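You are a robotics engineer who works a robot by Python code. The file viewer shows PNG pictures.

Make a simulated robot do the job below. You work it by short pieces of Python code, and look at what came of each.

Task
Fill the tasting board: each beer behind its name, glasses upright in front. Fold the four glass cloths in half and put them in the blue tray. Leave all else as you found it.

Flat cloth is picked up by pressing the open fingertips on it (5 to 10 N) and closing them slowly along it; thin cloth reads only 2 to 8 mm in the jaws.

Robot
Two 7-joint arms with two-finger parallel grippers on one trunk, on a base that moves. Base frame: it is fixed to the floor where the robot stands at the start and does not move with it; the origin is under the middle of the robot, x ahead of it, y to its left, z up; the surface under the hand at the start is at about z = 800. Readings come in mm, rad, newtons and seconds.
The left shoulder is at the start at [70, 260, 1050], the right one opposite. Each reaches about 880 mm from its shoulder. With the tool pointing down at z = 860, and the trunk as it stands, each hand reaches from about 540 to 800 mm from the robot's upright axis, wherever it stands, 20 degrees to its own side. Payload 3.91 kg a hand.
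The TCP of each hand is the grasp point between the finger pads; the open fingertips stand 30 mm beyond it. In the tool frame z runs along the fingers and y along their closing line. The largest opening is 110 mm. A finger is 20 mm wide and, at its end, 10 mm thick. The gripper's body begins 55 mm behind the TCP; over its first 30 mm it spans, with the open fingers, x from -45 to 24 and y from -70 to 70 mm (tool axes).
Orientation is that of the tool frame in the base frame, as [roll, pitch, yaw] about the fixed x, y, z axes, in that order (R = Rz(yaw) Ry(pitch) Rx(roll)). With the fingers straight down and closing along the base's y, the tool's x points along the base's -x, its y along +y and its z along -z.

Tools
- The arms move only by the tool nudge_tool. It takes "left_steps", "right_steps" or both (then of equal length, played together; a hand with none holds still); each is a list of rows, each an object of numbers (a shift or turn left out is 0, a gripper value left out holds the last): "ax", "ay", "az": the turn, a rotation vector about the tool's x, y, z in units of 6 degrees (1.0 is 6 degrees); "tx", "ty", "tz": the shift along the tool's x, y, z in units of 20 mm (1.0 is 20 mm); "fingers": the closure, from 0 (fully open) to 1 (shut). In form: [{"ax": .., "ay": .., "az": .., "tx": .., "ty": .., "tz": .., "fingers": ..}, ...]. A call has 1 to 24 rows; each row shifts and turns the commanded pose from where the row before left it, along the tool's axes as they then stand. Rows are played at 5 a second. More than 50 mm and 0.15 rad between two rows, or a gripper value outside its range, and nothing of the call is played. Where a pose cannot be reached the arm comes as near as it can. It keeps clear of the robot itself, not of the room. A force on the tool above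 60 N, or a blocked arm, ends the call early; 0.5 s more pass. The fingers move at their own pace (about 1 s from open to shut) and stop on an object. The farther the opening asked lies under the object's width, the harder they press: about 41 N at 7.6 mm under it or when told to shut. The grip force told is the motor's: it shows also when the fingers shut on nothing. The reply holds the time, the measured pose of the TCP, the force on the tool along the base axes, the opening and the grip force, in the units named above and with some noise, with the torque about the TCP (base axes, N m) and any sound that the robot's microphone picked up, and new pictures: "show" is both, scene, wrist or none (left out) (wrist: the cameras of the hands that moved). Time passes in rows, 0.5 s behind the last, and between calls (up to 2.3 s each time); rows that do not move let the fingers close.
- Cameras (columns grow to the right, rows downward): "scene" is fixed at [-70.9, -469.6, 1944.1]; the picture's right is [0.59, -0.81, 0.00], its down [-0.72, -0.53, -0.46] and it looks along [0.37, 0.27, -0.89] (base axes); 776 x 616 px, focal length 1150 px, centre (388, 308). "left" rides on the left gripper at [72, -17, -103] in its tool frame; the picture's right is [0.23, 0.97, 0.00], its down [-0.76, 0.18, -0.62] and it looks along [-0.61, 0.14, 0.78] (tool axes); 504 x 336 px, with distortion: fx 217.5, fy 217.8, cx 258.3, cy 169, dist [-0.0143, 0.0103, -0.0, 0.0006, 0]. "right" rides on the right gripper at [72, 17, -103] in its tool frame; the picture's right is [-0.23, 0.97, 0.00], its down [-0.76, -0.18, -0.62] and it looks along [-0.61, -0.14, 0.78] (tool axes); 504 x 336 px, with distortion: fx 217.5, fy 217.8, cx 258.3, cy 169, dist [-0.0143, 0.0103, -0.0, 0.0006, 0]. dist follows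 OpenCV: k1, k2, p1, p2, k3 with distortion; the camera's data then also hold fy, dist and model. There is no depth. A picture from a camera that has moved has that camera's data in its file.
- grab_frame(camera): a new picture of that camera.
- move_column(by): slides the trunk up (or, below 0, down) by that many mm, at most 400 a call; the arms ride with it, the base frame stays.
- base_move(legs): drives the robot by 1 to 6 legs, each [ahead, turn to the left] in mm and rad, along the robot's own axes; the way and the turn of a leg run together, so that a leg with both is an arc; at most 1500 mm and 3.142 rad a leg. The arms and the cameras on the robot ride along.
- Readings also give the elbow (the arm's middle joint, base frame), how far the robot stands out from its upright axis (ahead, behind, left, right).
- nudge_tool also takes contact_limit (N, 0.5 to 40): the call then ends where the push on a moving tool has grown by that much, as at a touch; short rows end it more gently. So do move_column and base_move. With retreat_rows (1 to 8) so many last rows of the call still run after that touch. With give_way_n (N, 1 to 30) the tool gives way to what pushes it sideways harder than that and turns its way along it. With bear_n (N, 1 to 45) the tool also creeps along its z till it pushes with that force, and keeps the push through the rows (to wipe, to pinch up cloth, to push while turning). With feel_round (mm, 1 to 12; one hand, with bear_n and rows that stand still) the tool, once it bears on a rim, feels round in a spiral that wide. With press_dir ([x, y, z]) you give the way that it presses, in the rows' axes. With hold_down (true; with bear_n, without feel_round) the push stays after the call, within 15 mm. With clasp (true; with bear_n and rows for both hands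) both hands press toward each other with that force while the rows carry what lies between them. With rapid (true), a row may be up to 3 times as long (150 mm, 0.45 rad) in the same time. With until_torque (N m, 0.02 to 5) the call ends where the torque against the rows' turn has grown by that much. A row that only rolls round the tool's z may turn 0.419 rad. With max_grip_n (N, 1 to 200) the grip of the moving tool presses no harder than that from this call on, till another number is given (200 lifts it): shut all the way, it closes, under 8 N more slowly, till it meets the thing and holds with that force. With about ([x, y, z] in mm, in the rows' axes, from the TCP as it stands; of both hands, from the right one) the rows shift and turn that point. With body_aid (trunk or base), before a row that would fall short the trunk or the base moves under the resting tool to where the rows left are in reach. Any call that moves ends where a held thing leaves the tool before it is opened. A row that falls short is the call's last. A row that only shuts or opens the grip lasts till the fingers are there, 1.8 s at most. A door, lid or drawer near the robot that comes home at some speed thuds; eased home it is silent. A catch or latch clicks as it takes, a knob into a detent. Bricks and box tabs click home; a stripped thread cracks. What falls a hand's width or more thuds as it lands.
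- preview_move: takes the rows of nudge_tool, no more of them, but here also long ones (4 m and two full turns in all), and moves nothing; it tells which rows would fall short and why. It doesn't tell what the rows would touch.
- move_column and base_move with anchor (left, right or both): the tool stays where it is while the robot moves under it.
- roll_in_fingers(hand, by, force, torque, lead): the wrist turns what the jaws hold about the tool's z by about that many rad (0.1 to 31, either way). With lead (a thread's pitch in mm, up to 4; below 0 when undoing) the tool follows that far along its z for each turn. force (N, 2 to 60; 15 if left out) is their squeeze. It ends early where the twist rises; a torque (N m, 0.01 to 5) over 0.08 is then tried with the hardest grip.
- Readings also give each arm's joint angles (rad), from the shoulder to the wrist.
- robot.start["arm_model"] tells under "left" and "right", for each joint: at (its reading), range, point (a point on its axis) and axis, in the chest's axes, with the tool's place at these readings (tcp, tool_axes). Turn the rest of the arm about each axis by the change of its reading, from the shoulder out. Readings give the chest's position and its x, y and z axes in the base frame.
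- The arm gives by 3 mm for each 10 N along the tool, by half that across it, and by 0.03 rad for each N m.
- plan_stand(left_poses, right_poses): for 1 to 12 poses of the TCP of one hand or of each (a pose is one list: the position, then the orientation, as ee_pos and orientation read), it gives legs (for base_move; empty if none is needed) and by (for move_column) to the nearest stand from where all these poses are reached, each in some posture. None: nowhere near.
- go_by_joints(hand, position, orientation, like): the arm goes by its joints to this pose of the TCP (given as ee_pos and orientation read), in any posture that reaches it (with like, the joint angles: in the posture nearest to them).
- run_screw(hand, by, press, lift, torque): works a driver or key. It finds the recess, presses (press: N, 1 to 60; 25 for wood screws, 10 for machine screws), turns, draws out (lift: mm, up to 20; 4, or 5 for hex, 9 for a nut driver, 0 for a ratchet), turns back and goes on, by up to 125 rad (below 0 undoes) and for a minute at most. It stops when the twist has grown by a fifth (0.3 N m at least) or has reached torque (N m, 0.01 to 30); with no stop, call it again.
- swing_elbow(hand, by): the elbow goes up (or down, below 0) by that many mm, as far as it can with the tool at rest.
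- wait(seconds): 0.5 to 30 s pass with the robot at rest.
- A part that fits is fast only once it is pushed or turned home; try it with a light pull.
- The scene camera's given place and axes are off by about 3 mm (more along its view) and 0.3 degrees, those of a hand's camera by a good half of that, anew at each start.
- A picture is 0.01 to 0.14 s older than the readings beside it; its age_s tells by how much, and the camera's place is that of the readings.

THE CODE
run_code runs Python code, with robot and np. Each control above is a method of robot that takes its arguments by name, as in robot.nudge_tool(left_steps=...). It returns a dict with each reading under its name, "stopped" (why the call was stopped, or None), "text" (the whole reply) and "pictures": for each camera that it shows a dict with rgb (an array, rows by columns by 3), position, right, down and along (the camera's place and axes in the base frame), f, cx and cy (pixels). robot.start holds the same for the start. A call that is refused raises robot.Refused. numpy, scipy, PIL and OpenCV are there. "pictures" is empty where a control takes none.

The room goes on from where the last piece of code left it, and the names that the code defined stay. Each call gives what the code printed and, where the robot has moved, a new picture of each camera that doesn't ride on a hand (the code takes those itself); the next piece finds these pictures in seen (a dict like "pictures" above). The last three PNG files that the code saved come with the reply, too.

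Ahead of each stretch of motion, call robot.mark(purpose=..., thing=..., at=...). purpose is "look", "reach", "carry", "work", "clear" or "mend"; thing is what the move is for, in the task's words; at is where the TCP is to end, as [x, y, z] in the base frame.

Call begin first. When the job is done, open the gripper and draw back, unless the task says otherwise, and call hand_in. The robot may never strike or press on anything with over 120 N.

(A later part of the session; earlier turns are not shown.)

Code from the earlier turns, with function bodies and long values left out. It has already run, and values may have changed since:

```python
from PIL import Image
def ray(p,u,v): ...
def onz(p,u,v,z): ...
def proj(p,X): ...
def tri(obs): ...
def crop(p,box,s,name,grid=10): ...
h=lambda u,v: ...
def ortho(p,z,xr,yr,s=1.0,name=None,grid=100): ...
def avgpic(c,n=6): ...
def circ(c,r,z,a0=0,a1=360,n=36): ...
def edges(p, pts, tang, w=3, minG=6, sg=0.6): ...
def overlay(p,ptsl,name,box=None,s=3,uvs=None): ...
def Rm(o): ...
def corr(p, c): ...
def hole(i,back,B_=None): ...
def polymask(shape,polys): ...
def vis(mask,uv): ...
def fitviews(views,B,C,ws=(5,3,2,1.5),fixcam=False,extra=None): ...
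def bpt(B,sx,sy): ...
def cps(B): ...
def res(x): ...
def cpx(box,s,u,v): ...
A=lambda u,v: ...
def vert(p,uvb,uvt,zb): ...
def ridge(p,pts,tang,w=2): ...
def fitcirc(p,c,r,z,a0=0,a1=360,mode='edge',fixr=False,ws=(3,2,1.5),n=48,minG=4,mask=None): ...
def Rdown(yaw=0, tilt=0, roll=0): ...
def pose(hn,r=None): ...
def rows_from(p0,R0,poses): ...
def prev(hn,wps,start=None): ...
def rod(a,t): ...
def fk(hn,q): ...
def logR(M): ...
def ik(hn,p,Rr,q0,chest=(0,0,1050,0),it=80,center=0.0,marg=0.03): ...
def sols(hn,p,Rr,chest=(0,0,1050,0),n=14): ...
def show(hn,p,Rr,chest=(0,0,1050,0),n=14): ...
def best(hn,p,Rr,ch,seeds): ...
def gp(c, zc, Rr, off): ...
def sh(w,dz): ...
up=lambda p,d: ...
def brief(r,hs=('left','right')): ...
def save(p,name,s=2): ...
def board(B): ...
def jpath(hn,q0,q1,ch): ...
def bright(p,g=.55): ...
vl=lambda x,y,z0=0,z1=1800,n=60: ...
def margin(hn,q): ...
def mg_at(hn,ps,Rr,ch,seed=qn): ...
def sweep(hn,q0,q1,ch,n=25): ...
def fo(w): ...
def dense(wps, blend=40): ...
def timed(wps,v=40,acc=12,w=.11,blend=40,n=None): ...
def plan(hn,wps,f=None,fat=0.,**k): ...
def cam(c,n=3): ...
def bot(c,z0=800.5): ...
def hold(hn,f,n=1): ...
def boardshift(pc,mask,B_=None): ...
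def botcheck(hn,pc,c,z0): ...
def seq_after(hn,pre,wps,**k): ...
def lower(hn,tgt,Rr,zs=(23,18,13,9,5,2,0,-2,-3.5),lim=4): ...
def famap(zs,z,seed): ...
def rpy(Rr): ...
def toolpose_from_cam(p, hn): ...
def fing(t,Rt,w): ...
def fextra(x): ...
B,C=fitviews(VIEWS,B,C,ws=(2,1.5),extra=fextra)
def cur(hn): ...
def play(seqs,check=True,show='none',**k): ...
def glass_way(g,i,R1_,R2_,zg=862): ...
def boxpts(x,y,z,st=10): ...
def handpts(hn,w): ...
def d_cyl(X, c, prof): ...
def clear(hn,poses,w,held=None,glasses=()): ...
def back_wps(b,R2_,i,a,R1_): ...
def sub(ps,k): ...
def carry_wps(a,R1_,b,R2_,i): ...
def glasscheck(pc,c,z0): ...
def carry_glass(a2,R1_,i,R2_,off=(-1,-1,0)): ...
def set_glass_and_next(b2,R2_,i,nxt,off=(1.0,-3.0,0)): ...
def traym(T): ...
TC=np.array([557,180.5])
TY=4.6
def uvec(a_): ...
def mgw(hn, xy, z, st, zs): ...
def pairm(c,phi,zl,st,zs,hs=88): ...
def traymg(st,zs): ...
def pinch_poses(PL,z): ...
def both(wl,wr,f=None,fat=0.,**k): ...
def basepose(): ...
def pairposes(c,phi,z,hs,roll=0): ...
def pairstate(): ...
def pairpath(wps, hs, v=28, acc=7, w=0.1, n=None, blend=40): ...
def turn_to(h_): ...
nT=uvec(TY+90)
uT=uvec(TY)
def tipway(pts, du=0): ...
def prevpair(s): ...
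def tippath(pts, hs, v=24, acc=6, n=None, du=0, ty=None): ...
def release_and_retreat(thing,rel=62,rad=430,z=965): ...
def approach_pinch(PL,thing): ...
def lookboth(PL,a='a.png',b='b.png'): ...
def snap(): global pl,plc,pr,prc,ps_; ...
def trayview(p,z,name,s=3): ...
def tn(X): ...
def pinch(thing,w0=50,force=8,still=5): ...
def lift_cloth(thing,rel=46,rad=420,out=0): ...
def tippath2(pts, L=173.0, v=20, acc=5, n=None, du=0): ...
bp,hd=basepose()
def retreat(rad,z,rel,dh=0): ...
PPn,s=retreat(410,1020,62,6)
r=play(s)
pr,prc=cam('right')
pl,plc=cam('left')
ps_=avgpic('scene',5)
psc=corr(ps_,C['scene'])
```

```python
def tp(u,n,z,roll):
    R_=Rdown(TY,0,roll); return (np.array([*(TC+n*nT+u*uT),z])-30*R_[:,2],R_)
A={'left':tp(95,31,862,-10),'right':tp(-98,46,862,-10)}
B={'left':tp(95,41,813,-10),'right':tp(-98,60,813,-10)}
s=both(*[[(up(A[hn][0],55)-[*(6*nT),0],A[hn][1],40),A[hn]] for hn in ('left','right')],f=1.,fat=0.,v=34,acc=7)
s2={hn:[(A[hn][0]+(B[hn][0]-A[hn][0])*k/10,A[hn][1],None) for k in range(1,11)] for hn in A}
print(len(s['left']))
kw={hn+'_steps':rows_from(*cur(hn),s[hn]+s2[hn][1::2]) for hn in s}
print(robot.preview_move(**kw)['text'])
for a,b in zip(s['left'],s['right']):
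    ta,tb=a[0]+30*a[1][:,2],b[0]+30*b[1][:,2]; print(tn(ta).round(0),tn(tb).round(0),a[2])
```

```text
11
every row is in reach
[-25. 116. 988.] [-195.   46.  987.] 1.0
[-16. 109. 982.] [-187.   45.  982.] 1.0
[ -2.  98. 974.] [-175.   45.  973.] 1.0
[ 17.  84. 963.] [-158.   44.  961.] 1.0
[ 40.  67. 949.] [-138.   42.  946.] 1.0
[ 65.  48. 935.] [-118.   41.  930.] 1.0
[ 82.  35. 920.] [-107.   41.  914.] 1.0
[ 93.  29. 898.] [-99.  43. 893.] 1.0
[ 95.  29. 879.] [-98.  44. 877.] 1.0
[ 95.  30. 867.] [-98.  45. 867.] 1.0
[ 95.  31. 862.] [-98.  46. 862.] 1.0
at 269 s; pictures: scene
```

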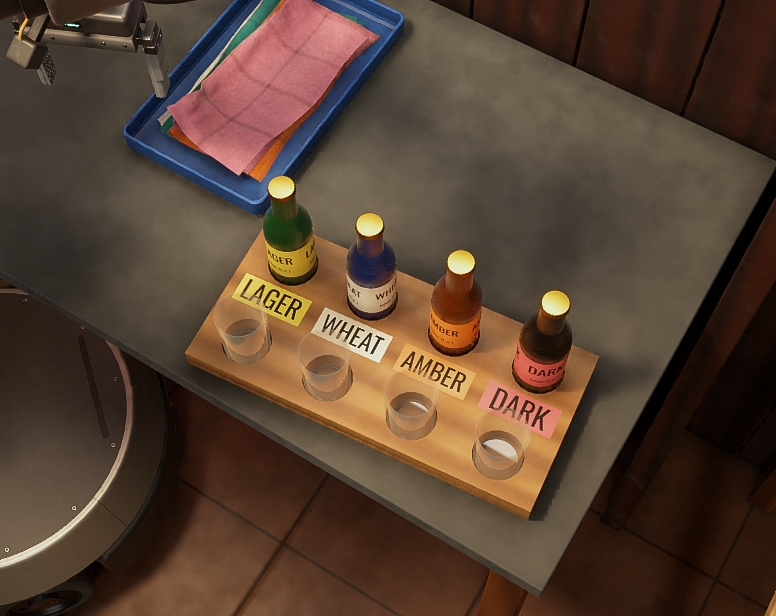

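```python
robot.mark(purpose='work',thing='pink glass cloth',at=B['left'][0].tolist())
r=play(s)
assert r['stopped'] is None and r['left_gripper_width']<4 and r['right_gripper_width']<4
r=play(s2,contact_limit=4)
snap(); psc=corr(ps_,C['scene'])
for hn in ('left','right'):
    p,R_=pose(hn); print(hn,tn(p+30*R_[:,2]).round(1))
Image.fromarray(np.hstack([trayview(psc,818,None),trayview(plc,818,None),trayview(prc,818,None)])).resize((1620,810),Image.LANCZOS).save('c.png')
```

```text
t 271.2 stopped None | chest [79.3, 445.9, 1371.4] | base [75.7, 447.2, -0.597]
  left [649.2, 223.5, 891.5] [-2.969, 0.003, -3.06] F [0.1, -0.3, 0.0] w 0.0 g 31.9 q [1.45, 0.18, -2.28, 1.2, -0.67, 0.08, -2.89]
  right [455.1, 223.1, 891.9] [-2.969, 0.005, -3.063] F [-0.4, -0.5, 0.1] w 0.0 g 31.9 q [1.33, -0.25, -2.1, 1.34, -1.2, -0.22, 2.54]
  ! left joints allow a turn about the tool's z of: [0.175, -6.283]
  ! right joints allow a turn about the tool's z of: [0.524, -5.76]
   err left [ 0.4 -0.7 -0. ] [0.002, -0.003, 0.001] rows 11
   err right [-0.1 -0.6  0.4] [0.002, -0.005, -0.002] rows 11
t 273.7 stopped None | chest [79.0, 446.1, 1370.8] | base [75.7, 447.2, -0.597]
  left [648.2, 232.7, 842.7] [-2.967, 0.003, -3.06] F [0.3, -0.1, 1.5] w 0.0 g 32.2 q [1.35, 0.15, -2.31, 1.09, -0.61, 0.09, -2.94]
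  right [453.1, 237.3, 843.3] [-2.969, 0.003, -3.063] F [-0.2, -0.5, 0.3] w 0.0 g 32.2 q [1.19, -0.28, -2.09, 1.16, -1.19, -0.3, 2.42]
  ! left joints allow a turn about the tool's z of: [0.175, -6.283]
  ! right joints allow a turn about the tool's z of: [0.873, -5.585]
   err left [ 0.2 -1.5  0.2] [0.0, -0.003, 0.001] rows 10
   err right [-1.  -0.3  0.8] [0.002, -0.003, -0.002] rows 10
left [ 95.2  39.5 813.2]
right [-98.9  59.8 813.7]
at 274 s; pictures: scene, a.png, b.png, c.png
```

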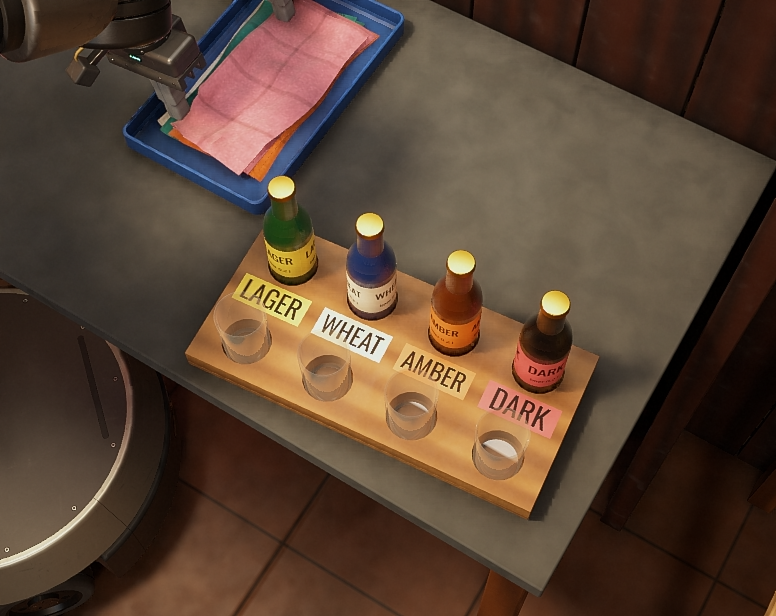

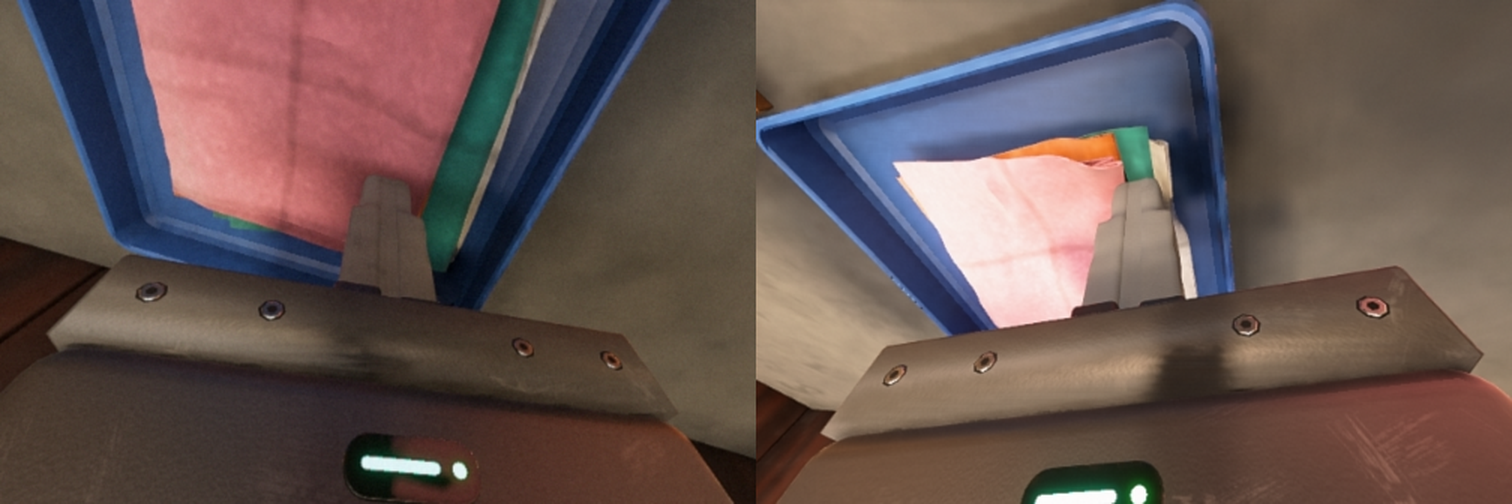

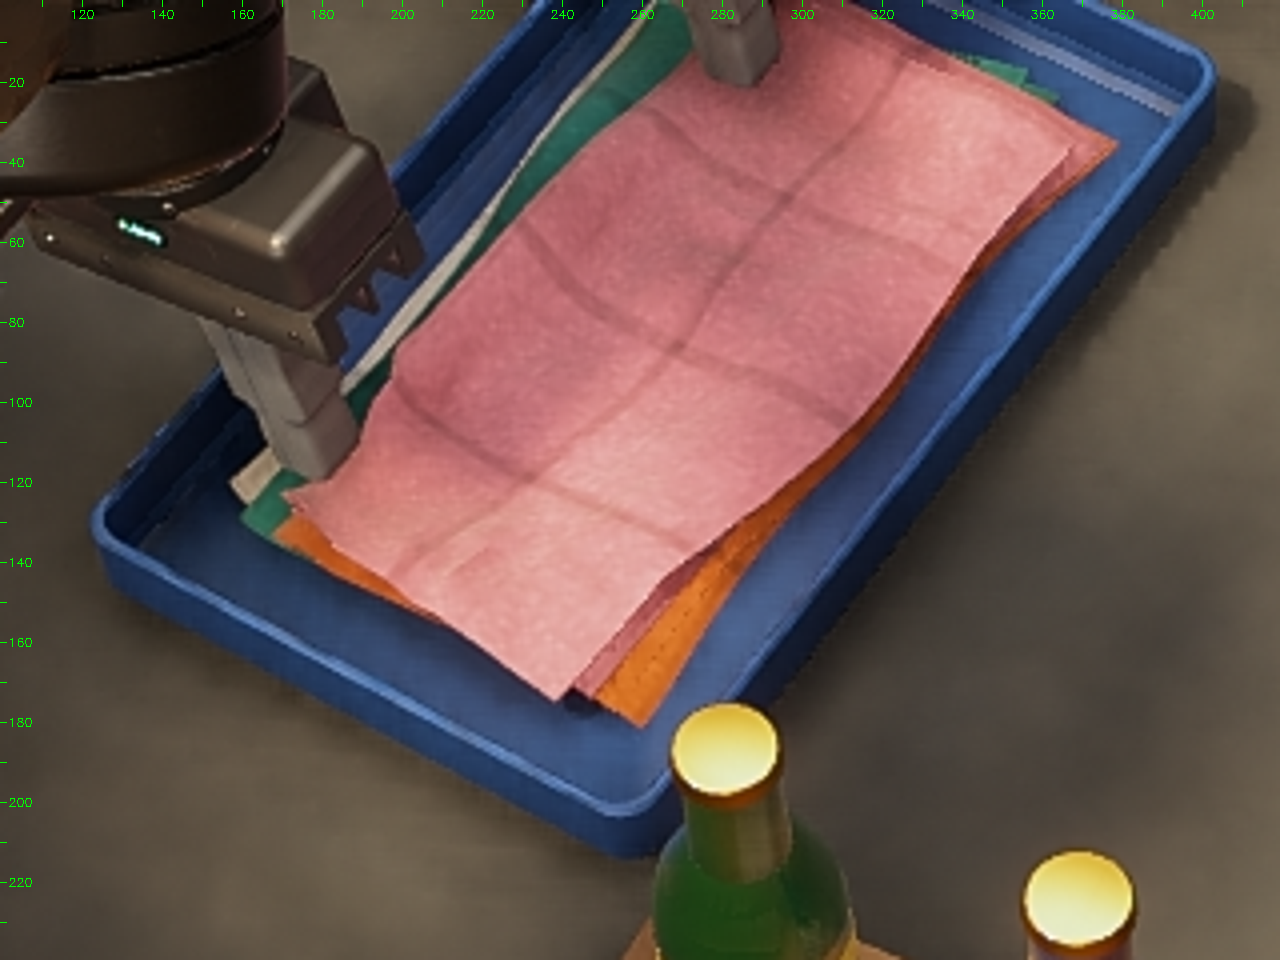

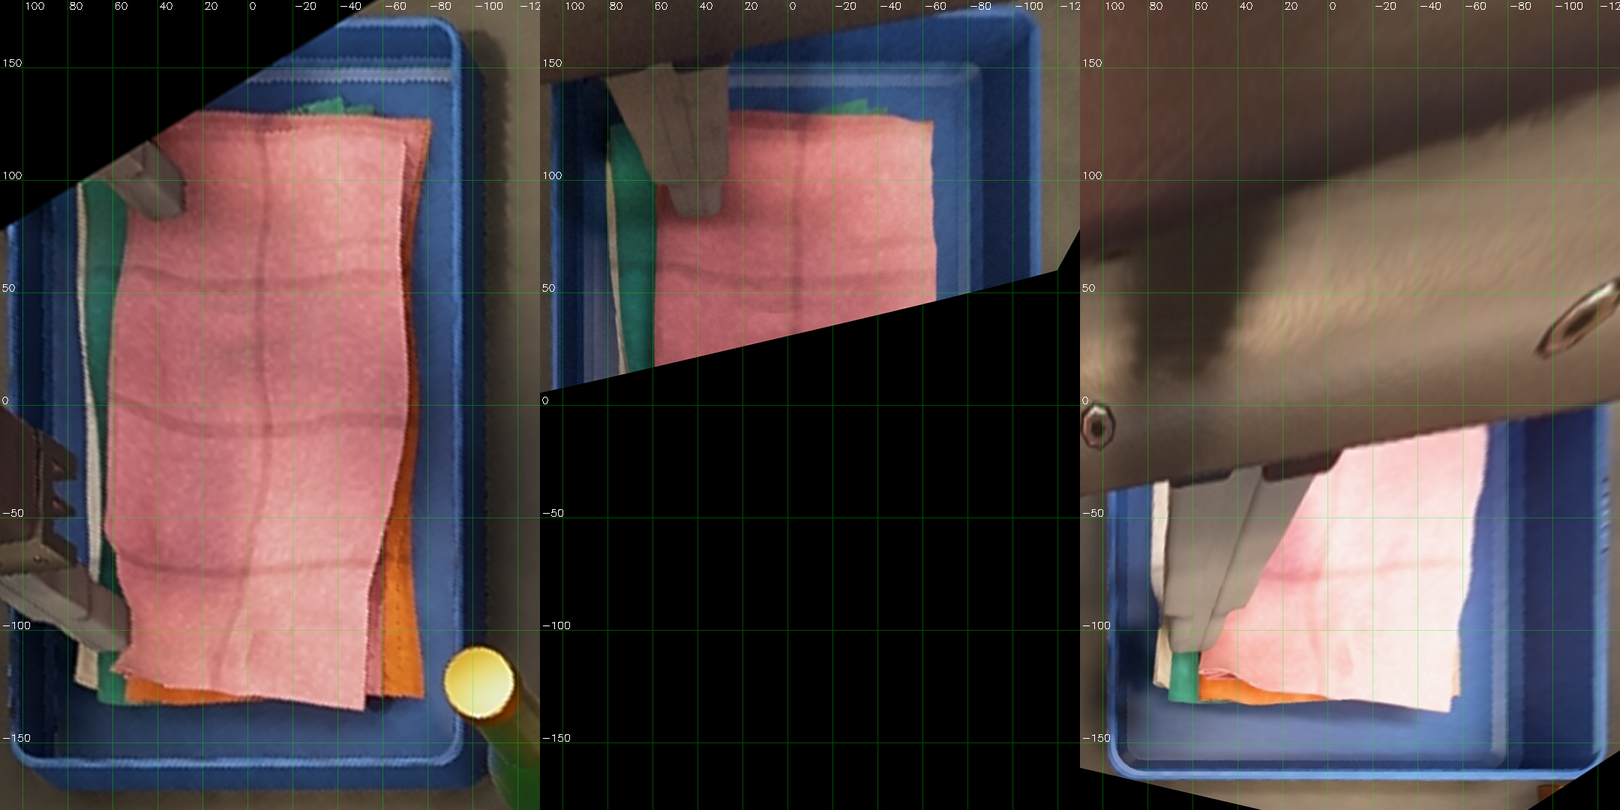

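```python
s=both(*[[(up(cur(hn)[0],75)+[*(5*nT),0],cur(hn)[1])] for hn in ('left','right')],v=28,acc=7)
robot.mark(purpose='clear',thing='pink glass cloth',at=s['left'][-1][0].tolist())
r=play(s)
snap(); psc=corr(ps_,C['scene'])
Image.fromarray(np.hstack([trayview(psc,818,None),trayview(plc,818,None),trayview(prc,818,None)])).resize((1620,810),Image.LANCZOS).save('c.png')
```

```text
t 275.5 stopped None | chest [79.1, 446.5, 1371.8] | base [75.7, 447.2, -0.597]
  left [648.0, 238.1, 917.7] [-2.967, 0.003, -3.058] F [0.0, 0.2, -0.2] w 0.0 g 31.7 q [1.51, 0.23, -2.27, 1.33, -0.69, 0.05, -2.86]
  right [453.1, 242.2, 918.1] [-2.969, 0.005, -3.063] F [-0.3, -0.4, 0.0] w 0.0 g 32.5 q [1.33, -0.26, -2.0, 1.38, -1.32, -0.26, 2.58]
  ! left joints allow a turn about the tool's z of: [0.175, -6.283]
  ! right joints allow a turn about the tool's z of: [0.349, -5.76]
   err left [ 0.4 -1.1  0.2] [0.0, -0.003, 0.003] rows 7
   err right [-0.6 -0.4  0.6] [0.002, -0.005, -0.002] rows 7
at 276 s; pictures: scene, a.png, b.png, c.png
```

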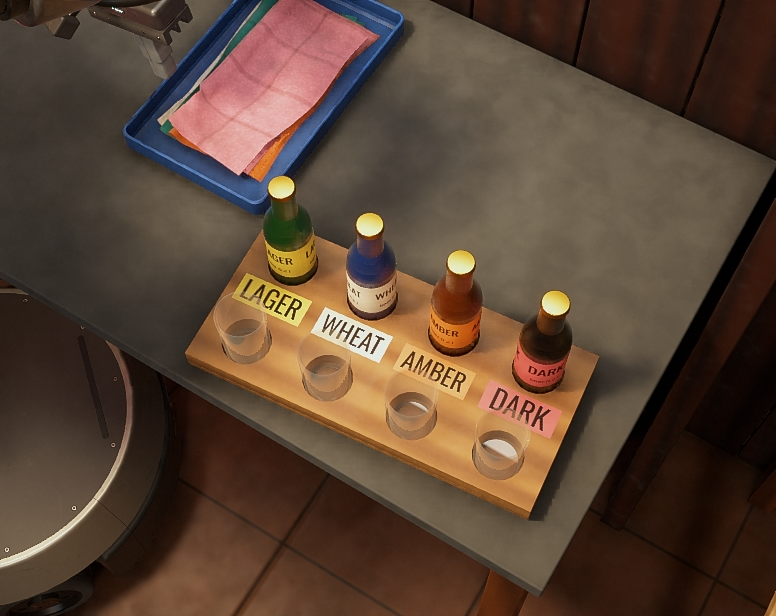

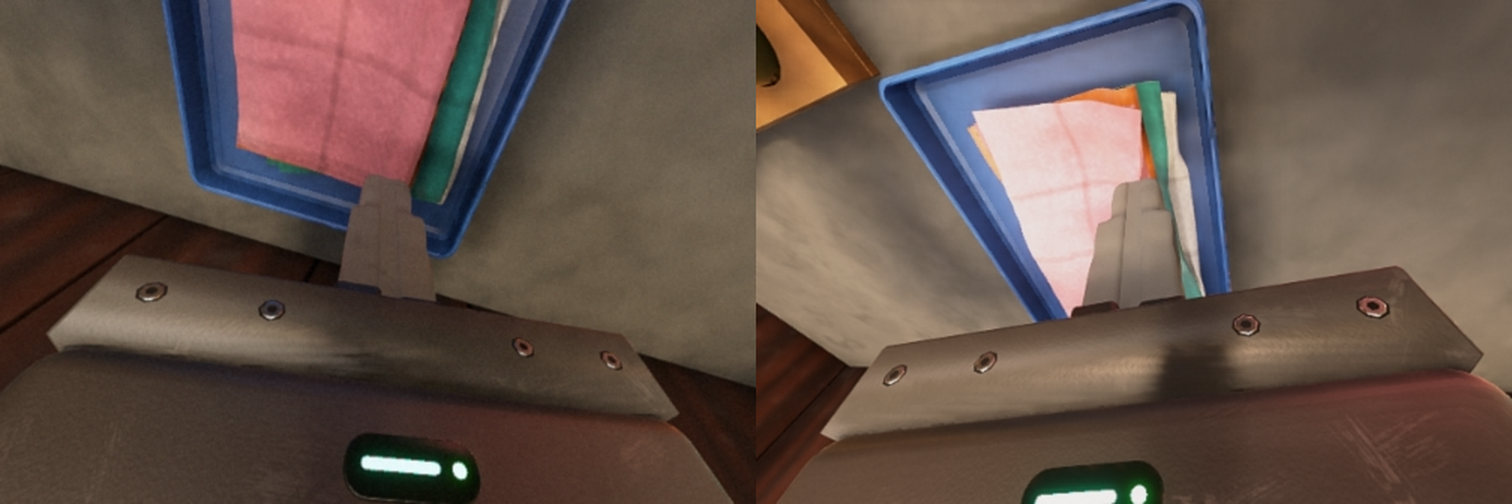

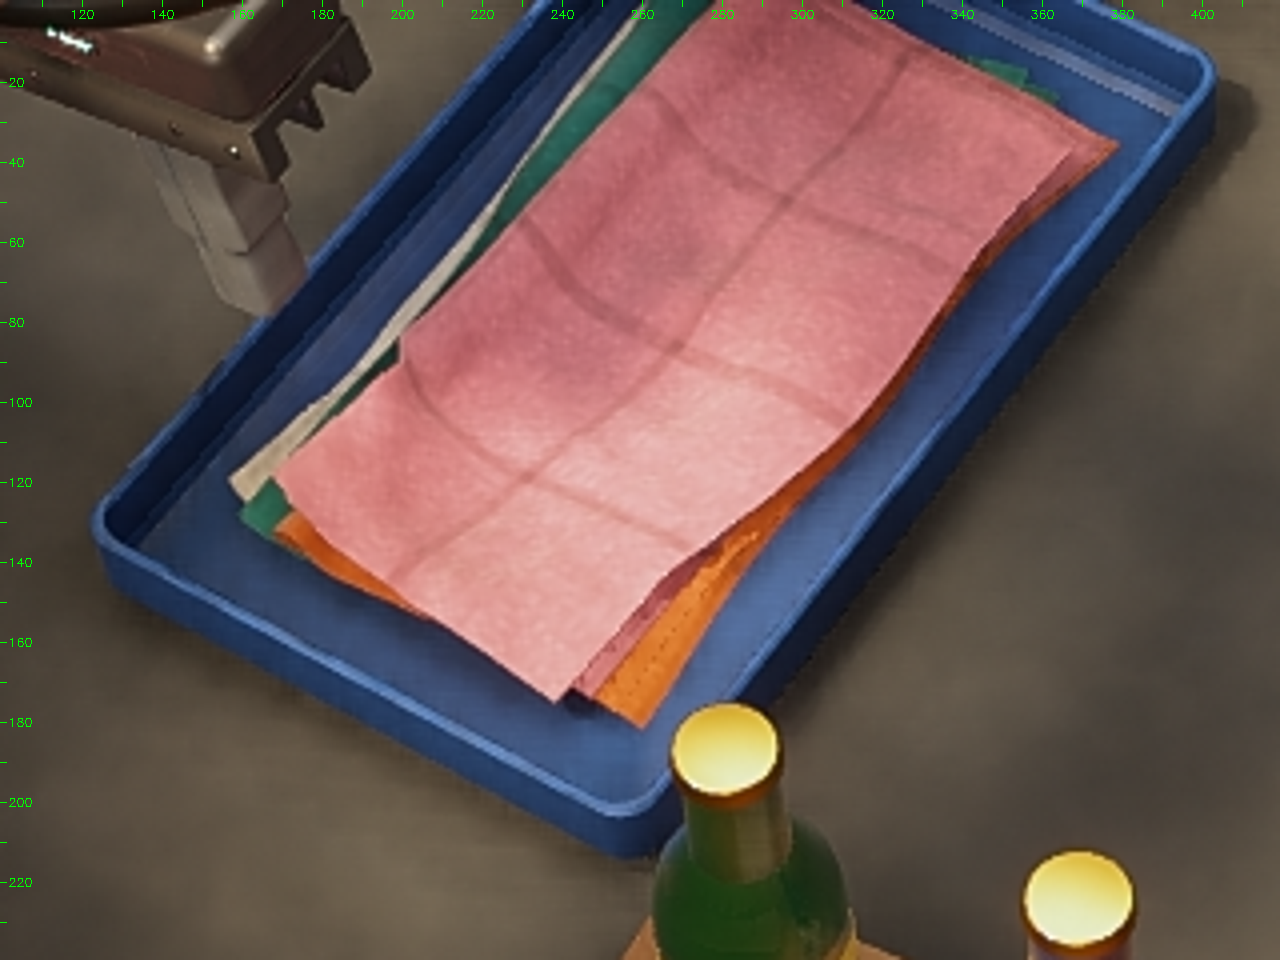

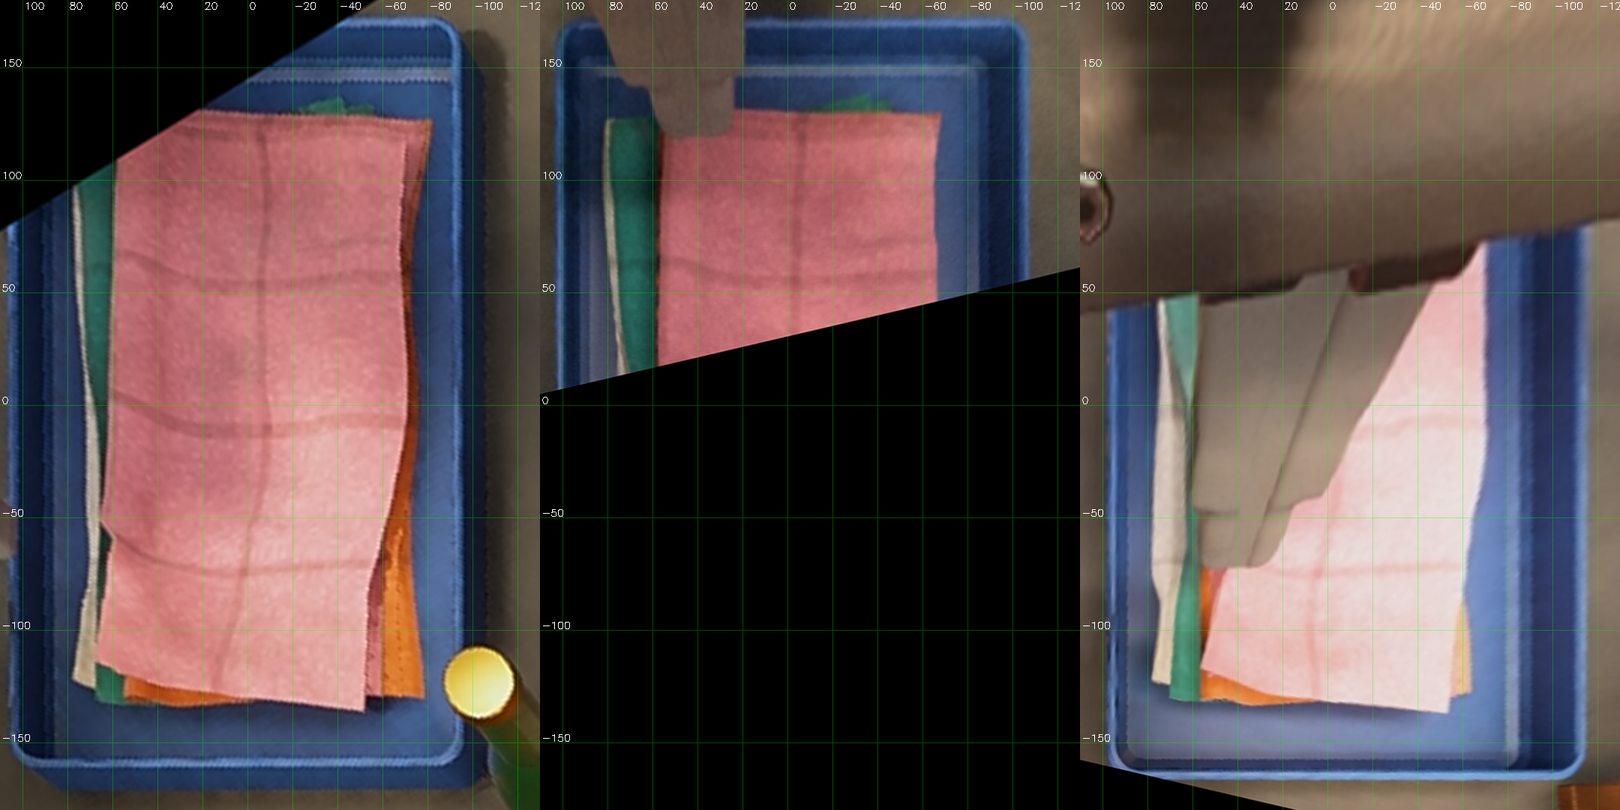

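```python
X,e=tri([(psc,*cpx((100,0),4,274,473)),(prc,(1141-756+.5)/1.5-.5,(110+.5)/1.5-.5)]); print('near fold corner',e,tn(X).round(1))
PPn=pairposes(bp+410*uvec(hd+6),hd+62,1020,92)
s=both([PPn['left']],[PPn['right']],f=0.,fat=0.,v=34,acc=7)
robot.mark(purpose='clear',thing='pink glass cloth',at=PPn['left'][0].tolist())
r=play(s)
snap(); psc=corr(ps_,C['scene'])
crop(ps_,(170,160,620,530),3,'c.png')
```

```text
near fold corner [0.4, 0.4] [-119.7   59.8  830.8]
t 277.9 stopped None | chest [79.2, 446.2, 1371.1] | base [75.7, 447.2, -0.597]
  left [517.9, 295.2, 1019.5] [-3.138, 0.003, -2.66] F [0.2, 0.4, -0.1] w 109.6 g 0.0 q [1.7, 0.24, -2.1, 1.94, -1.06, -0.06, -1.99]
  right [354.9, 209.8, 1020.1] [-3.138, 0.0, -2.651] F [-0.3, -0.2, -0.2] w 109.9 g 0.1 q [1.61, 0.02, -1.97, 2.08, -1.2, -0.15, 2.51]
  ! left joints allow a turn about the tool's z of: [1.047, -5.061]
  ! right joints allow a turn about the tool's z of: [0.524, -5.585]
   err left [-0.5 -1.1 -0.5] [-0.002, -0.004, -0.004] rows 10
   err right [-0.7 -0.7  0.1] [-0.003, -0.002, 0.005] rows 10
at 278 s; pictures: scene, a.png, b.png, c.png
```

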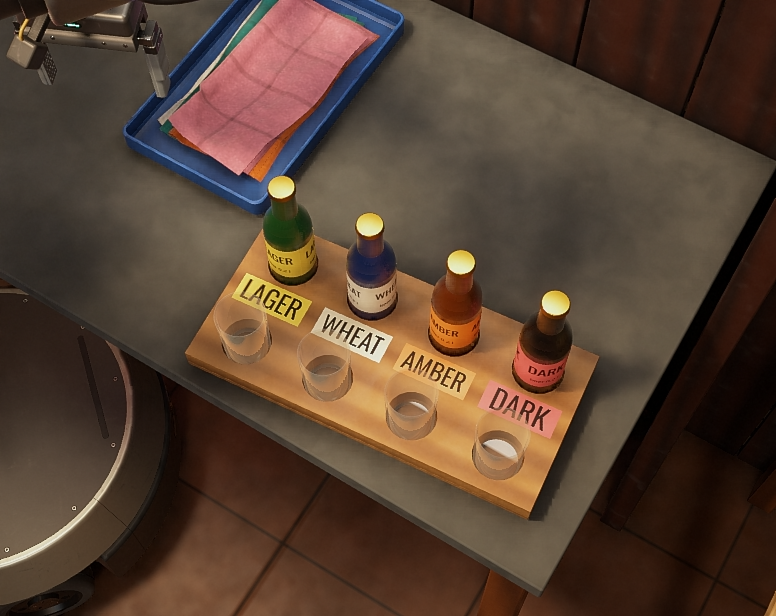

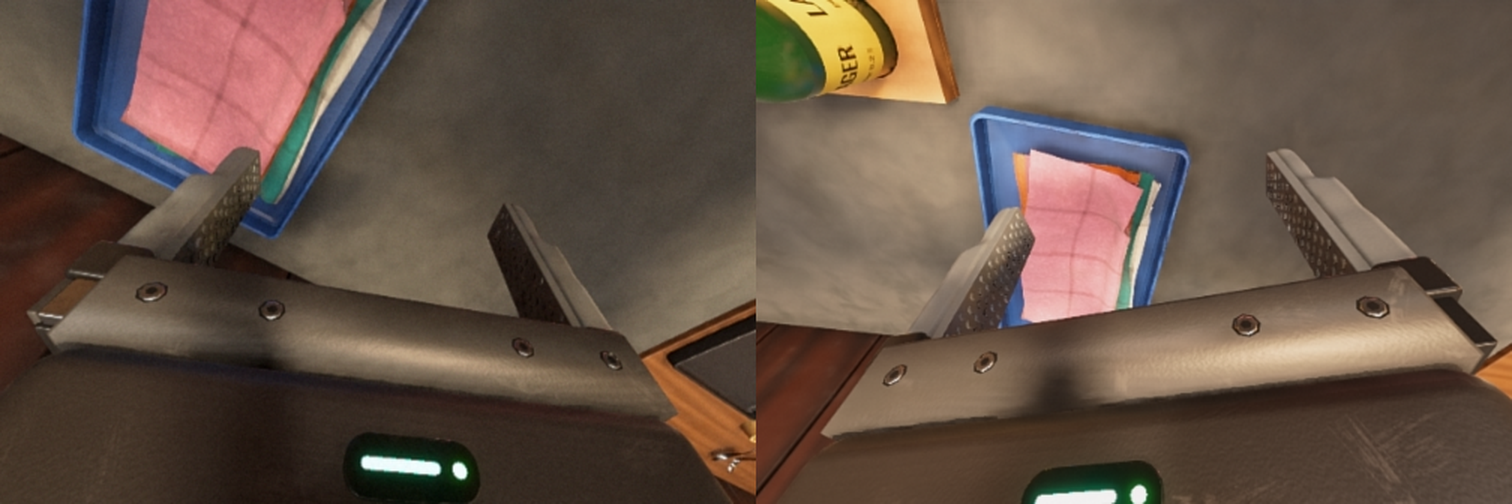

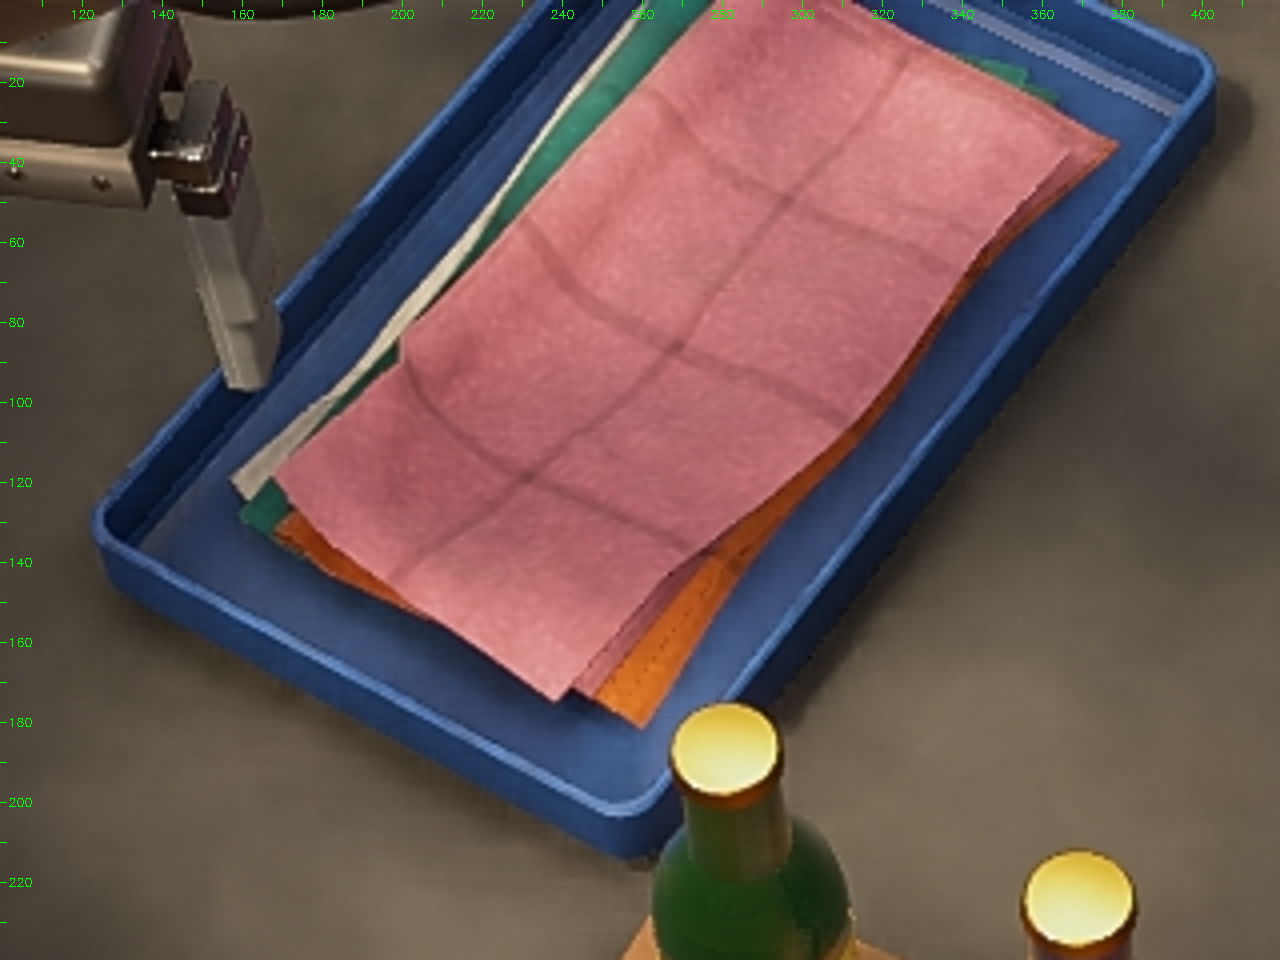

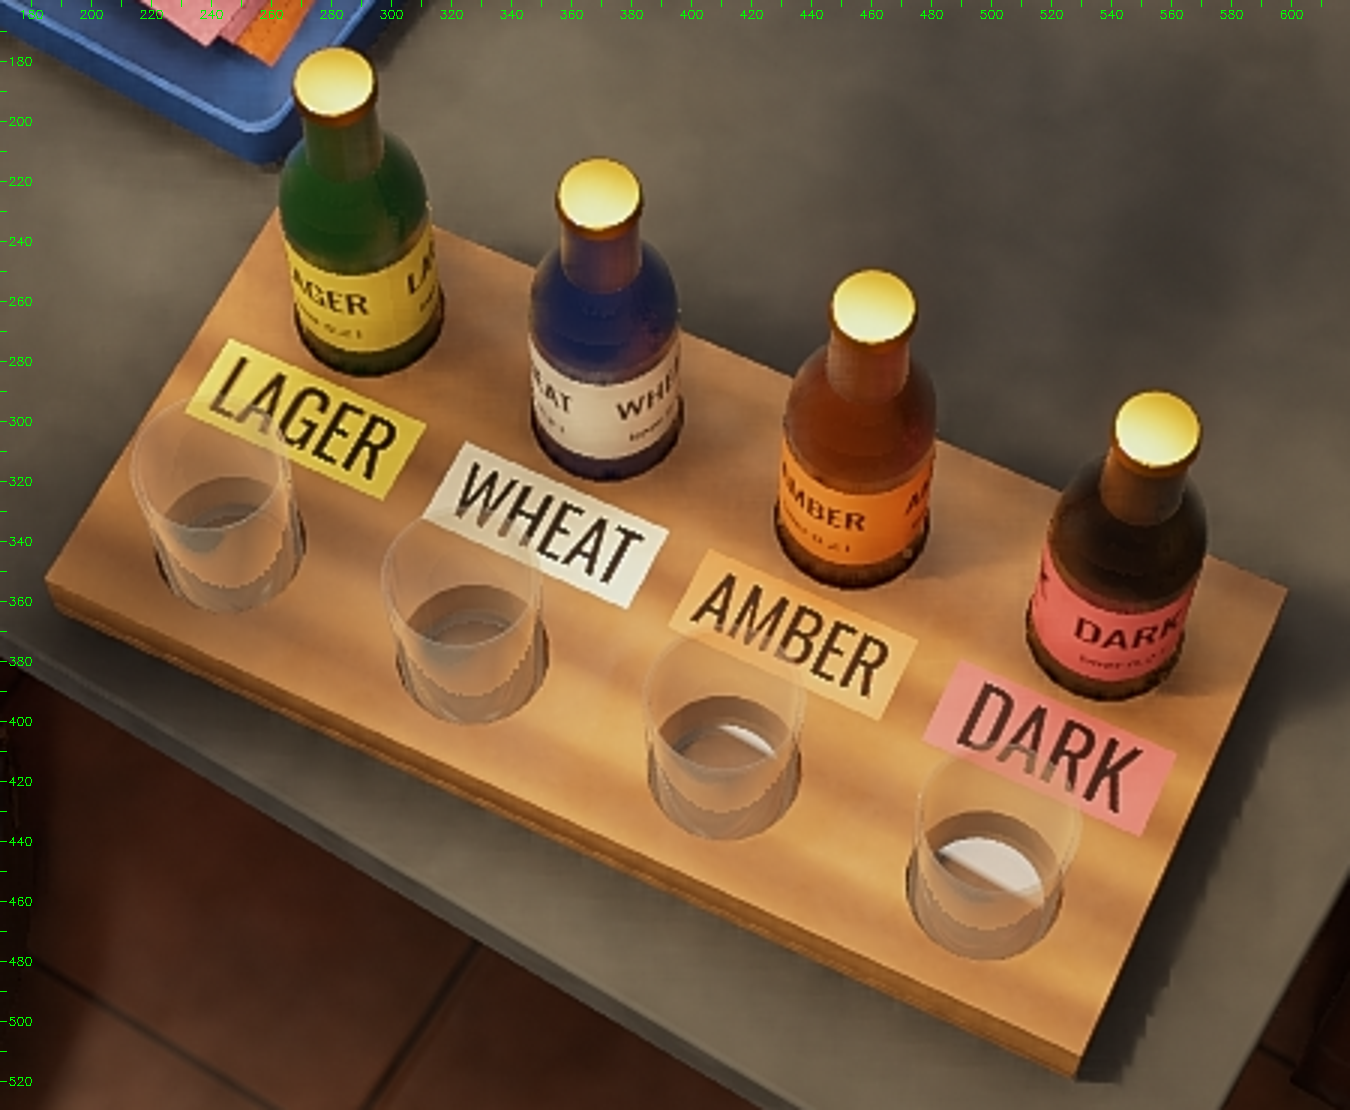

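Request:
hand_in()

```text
Handed in.
```

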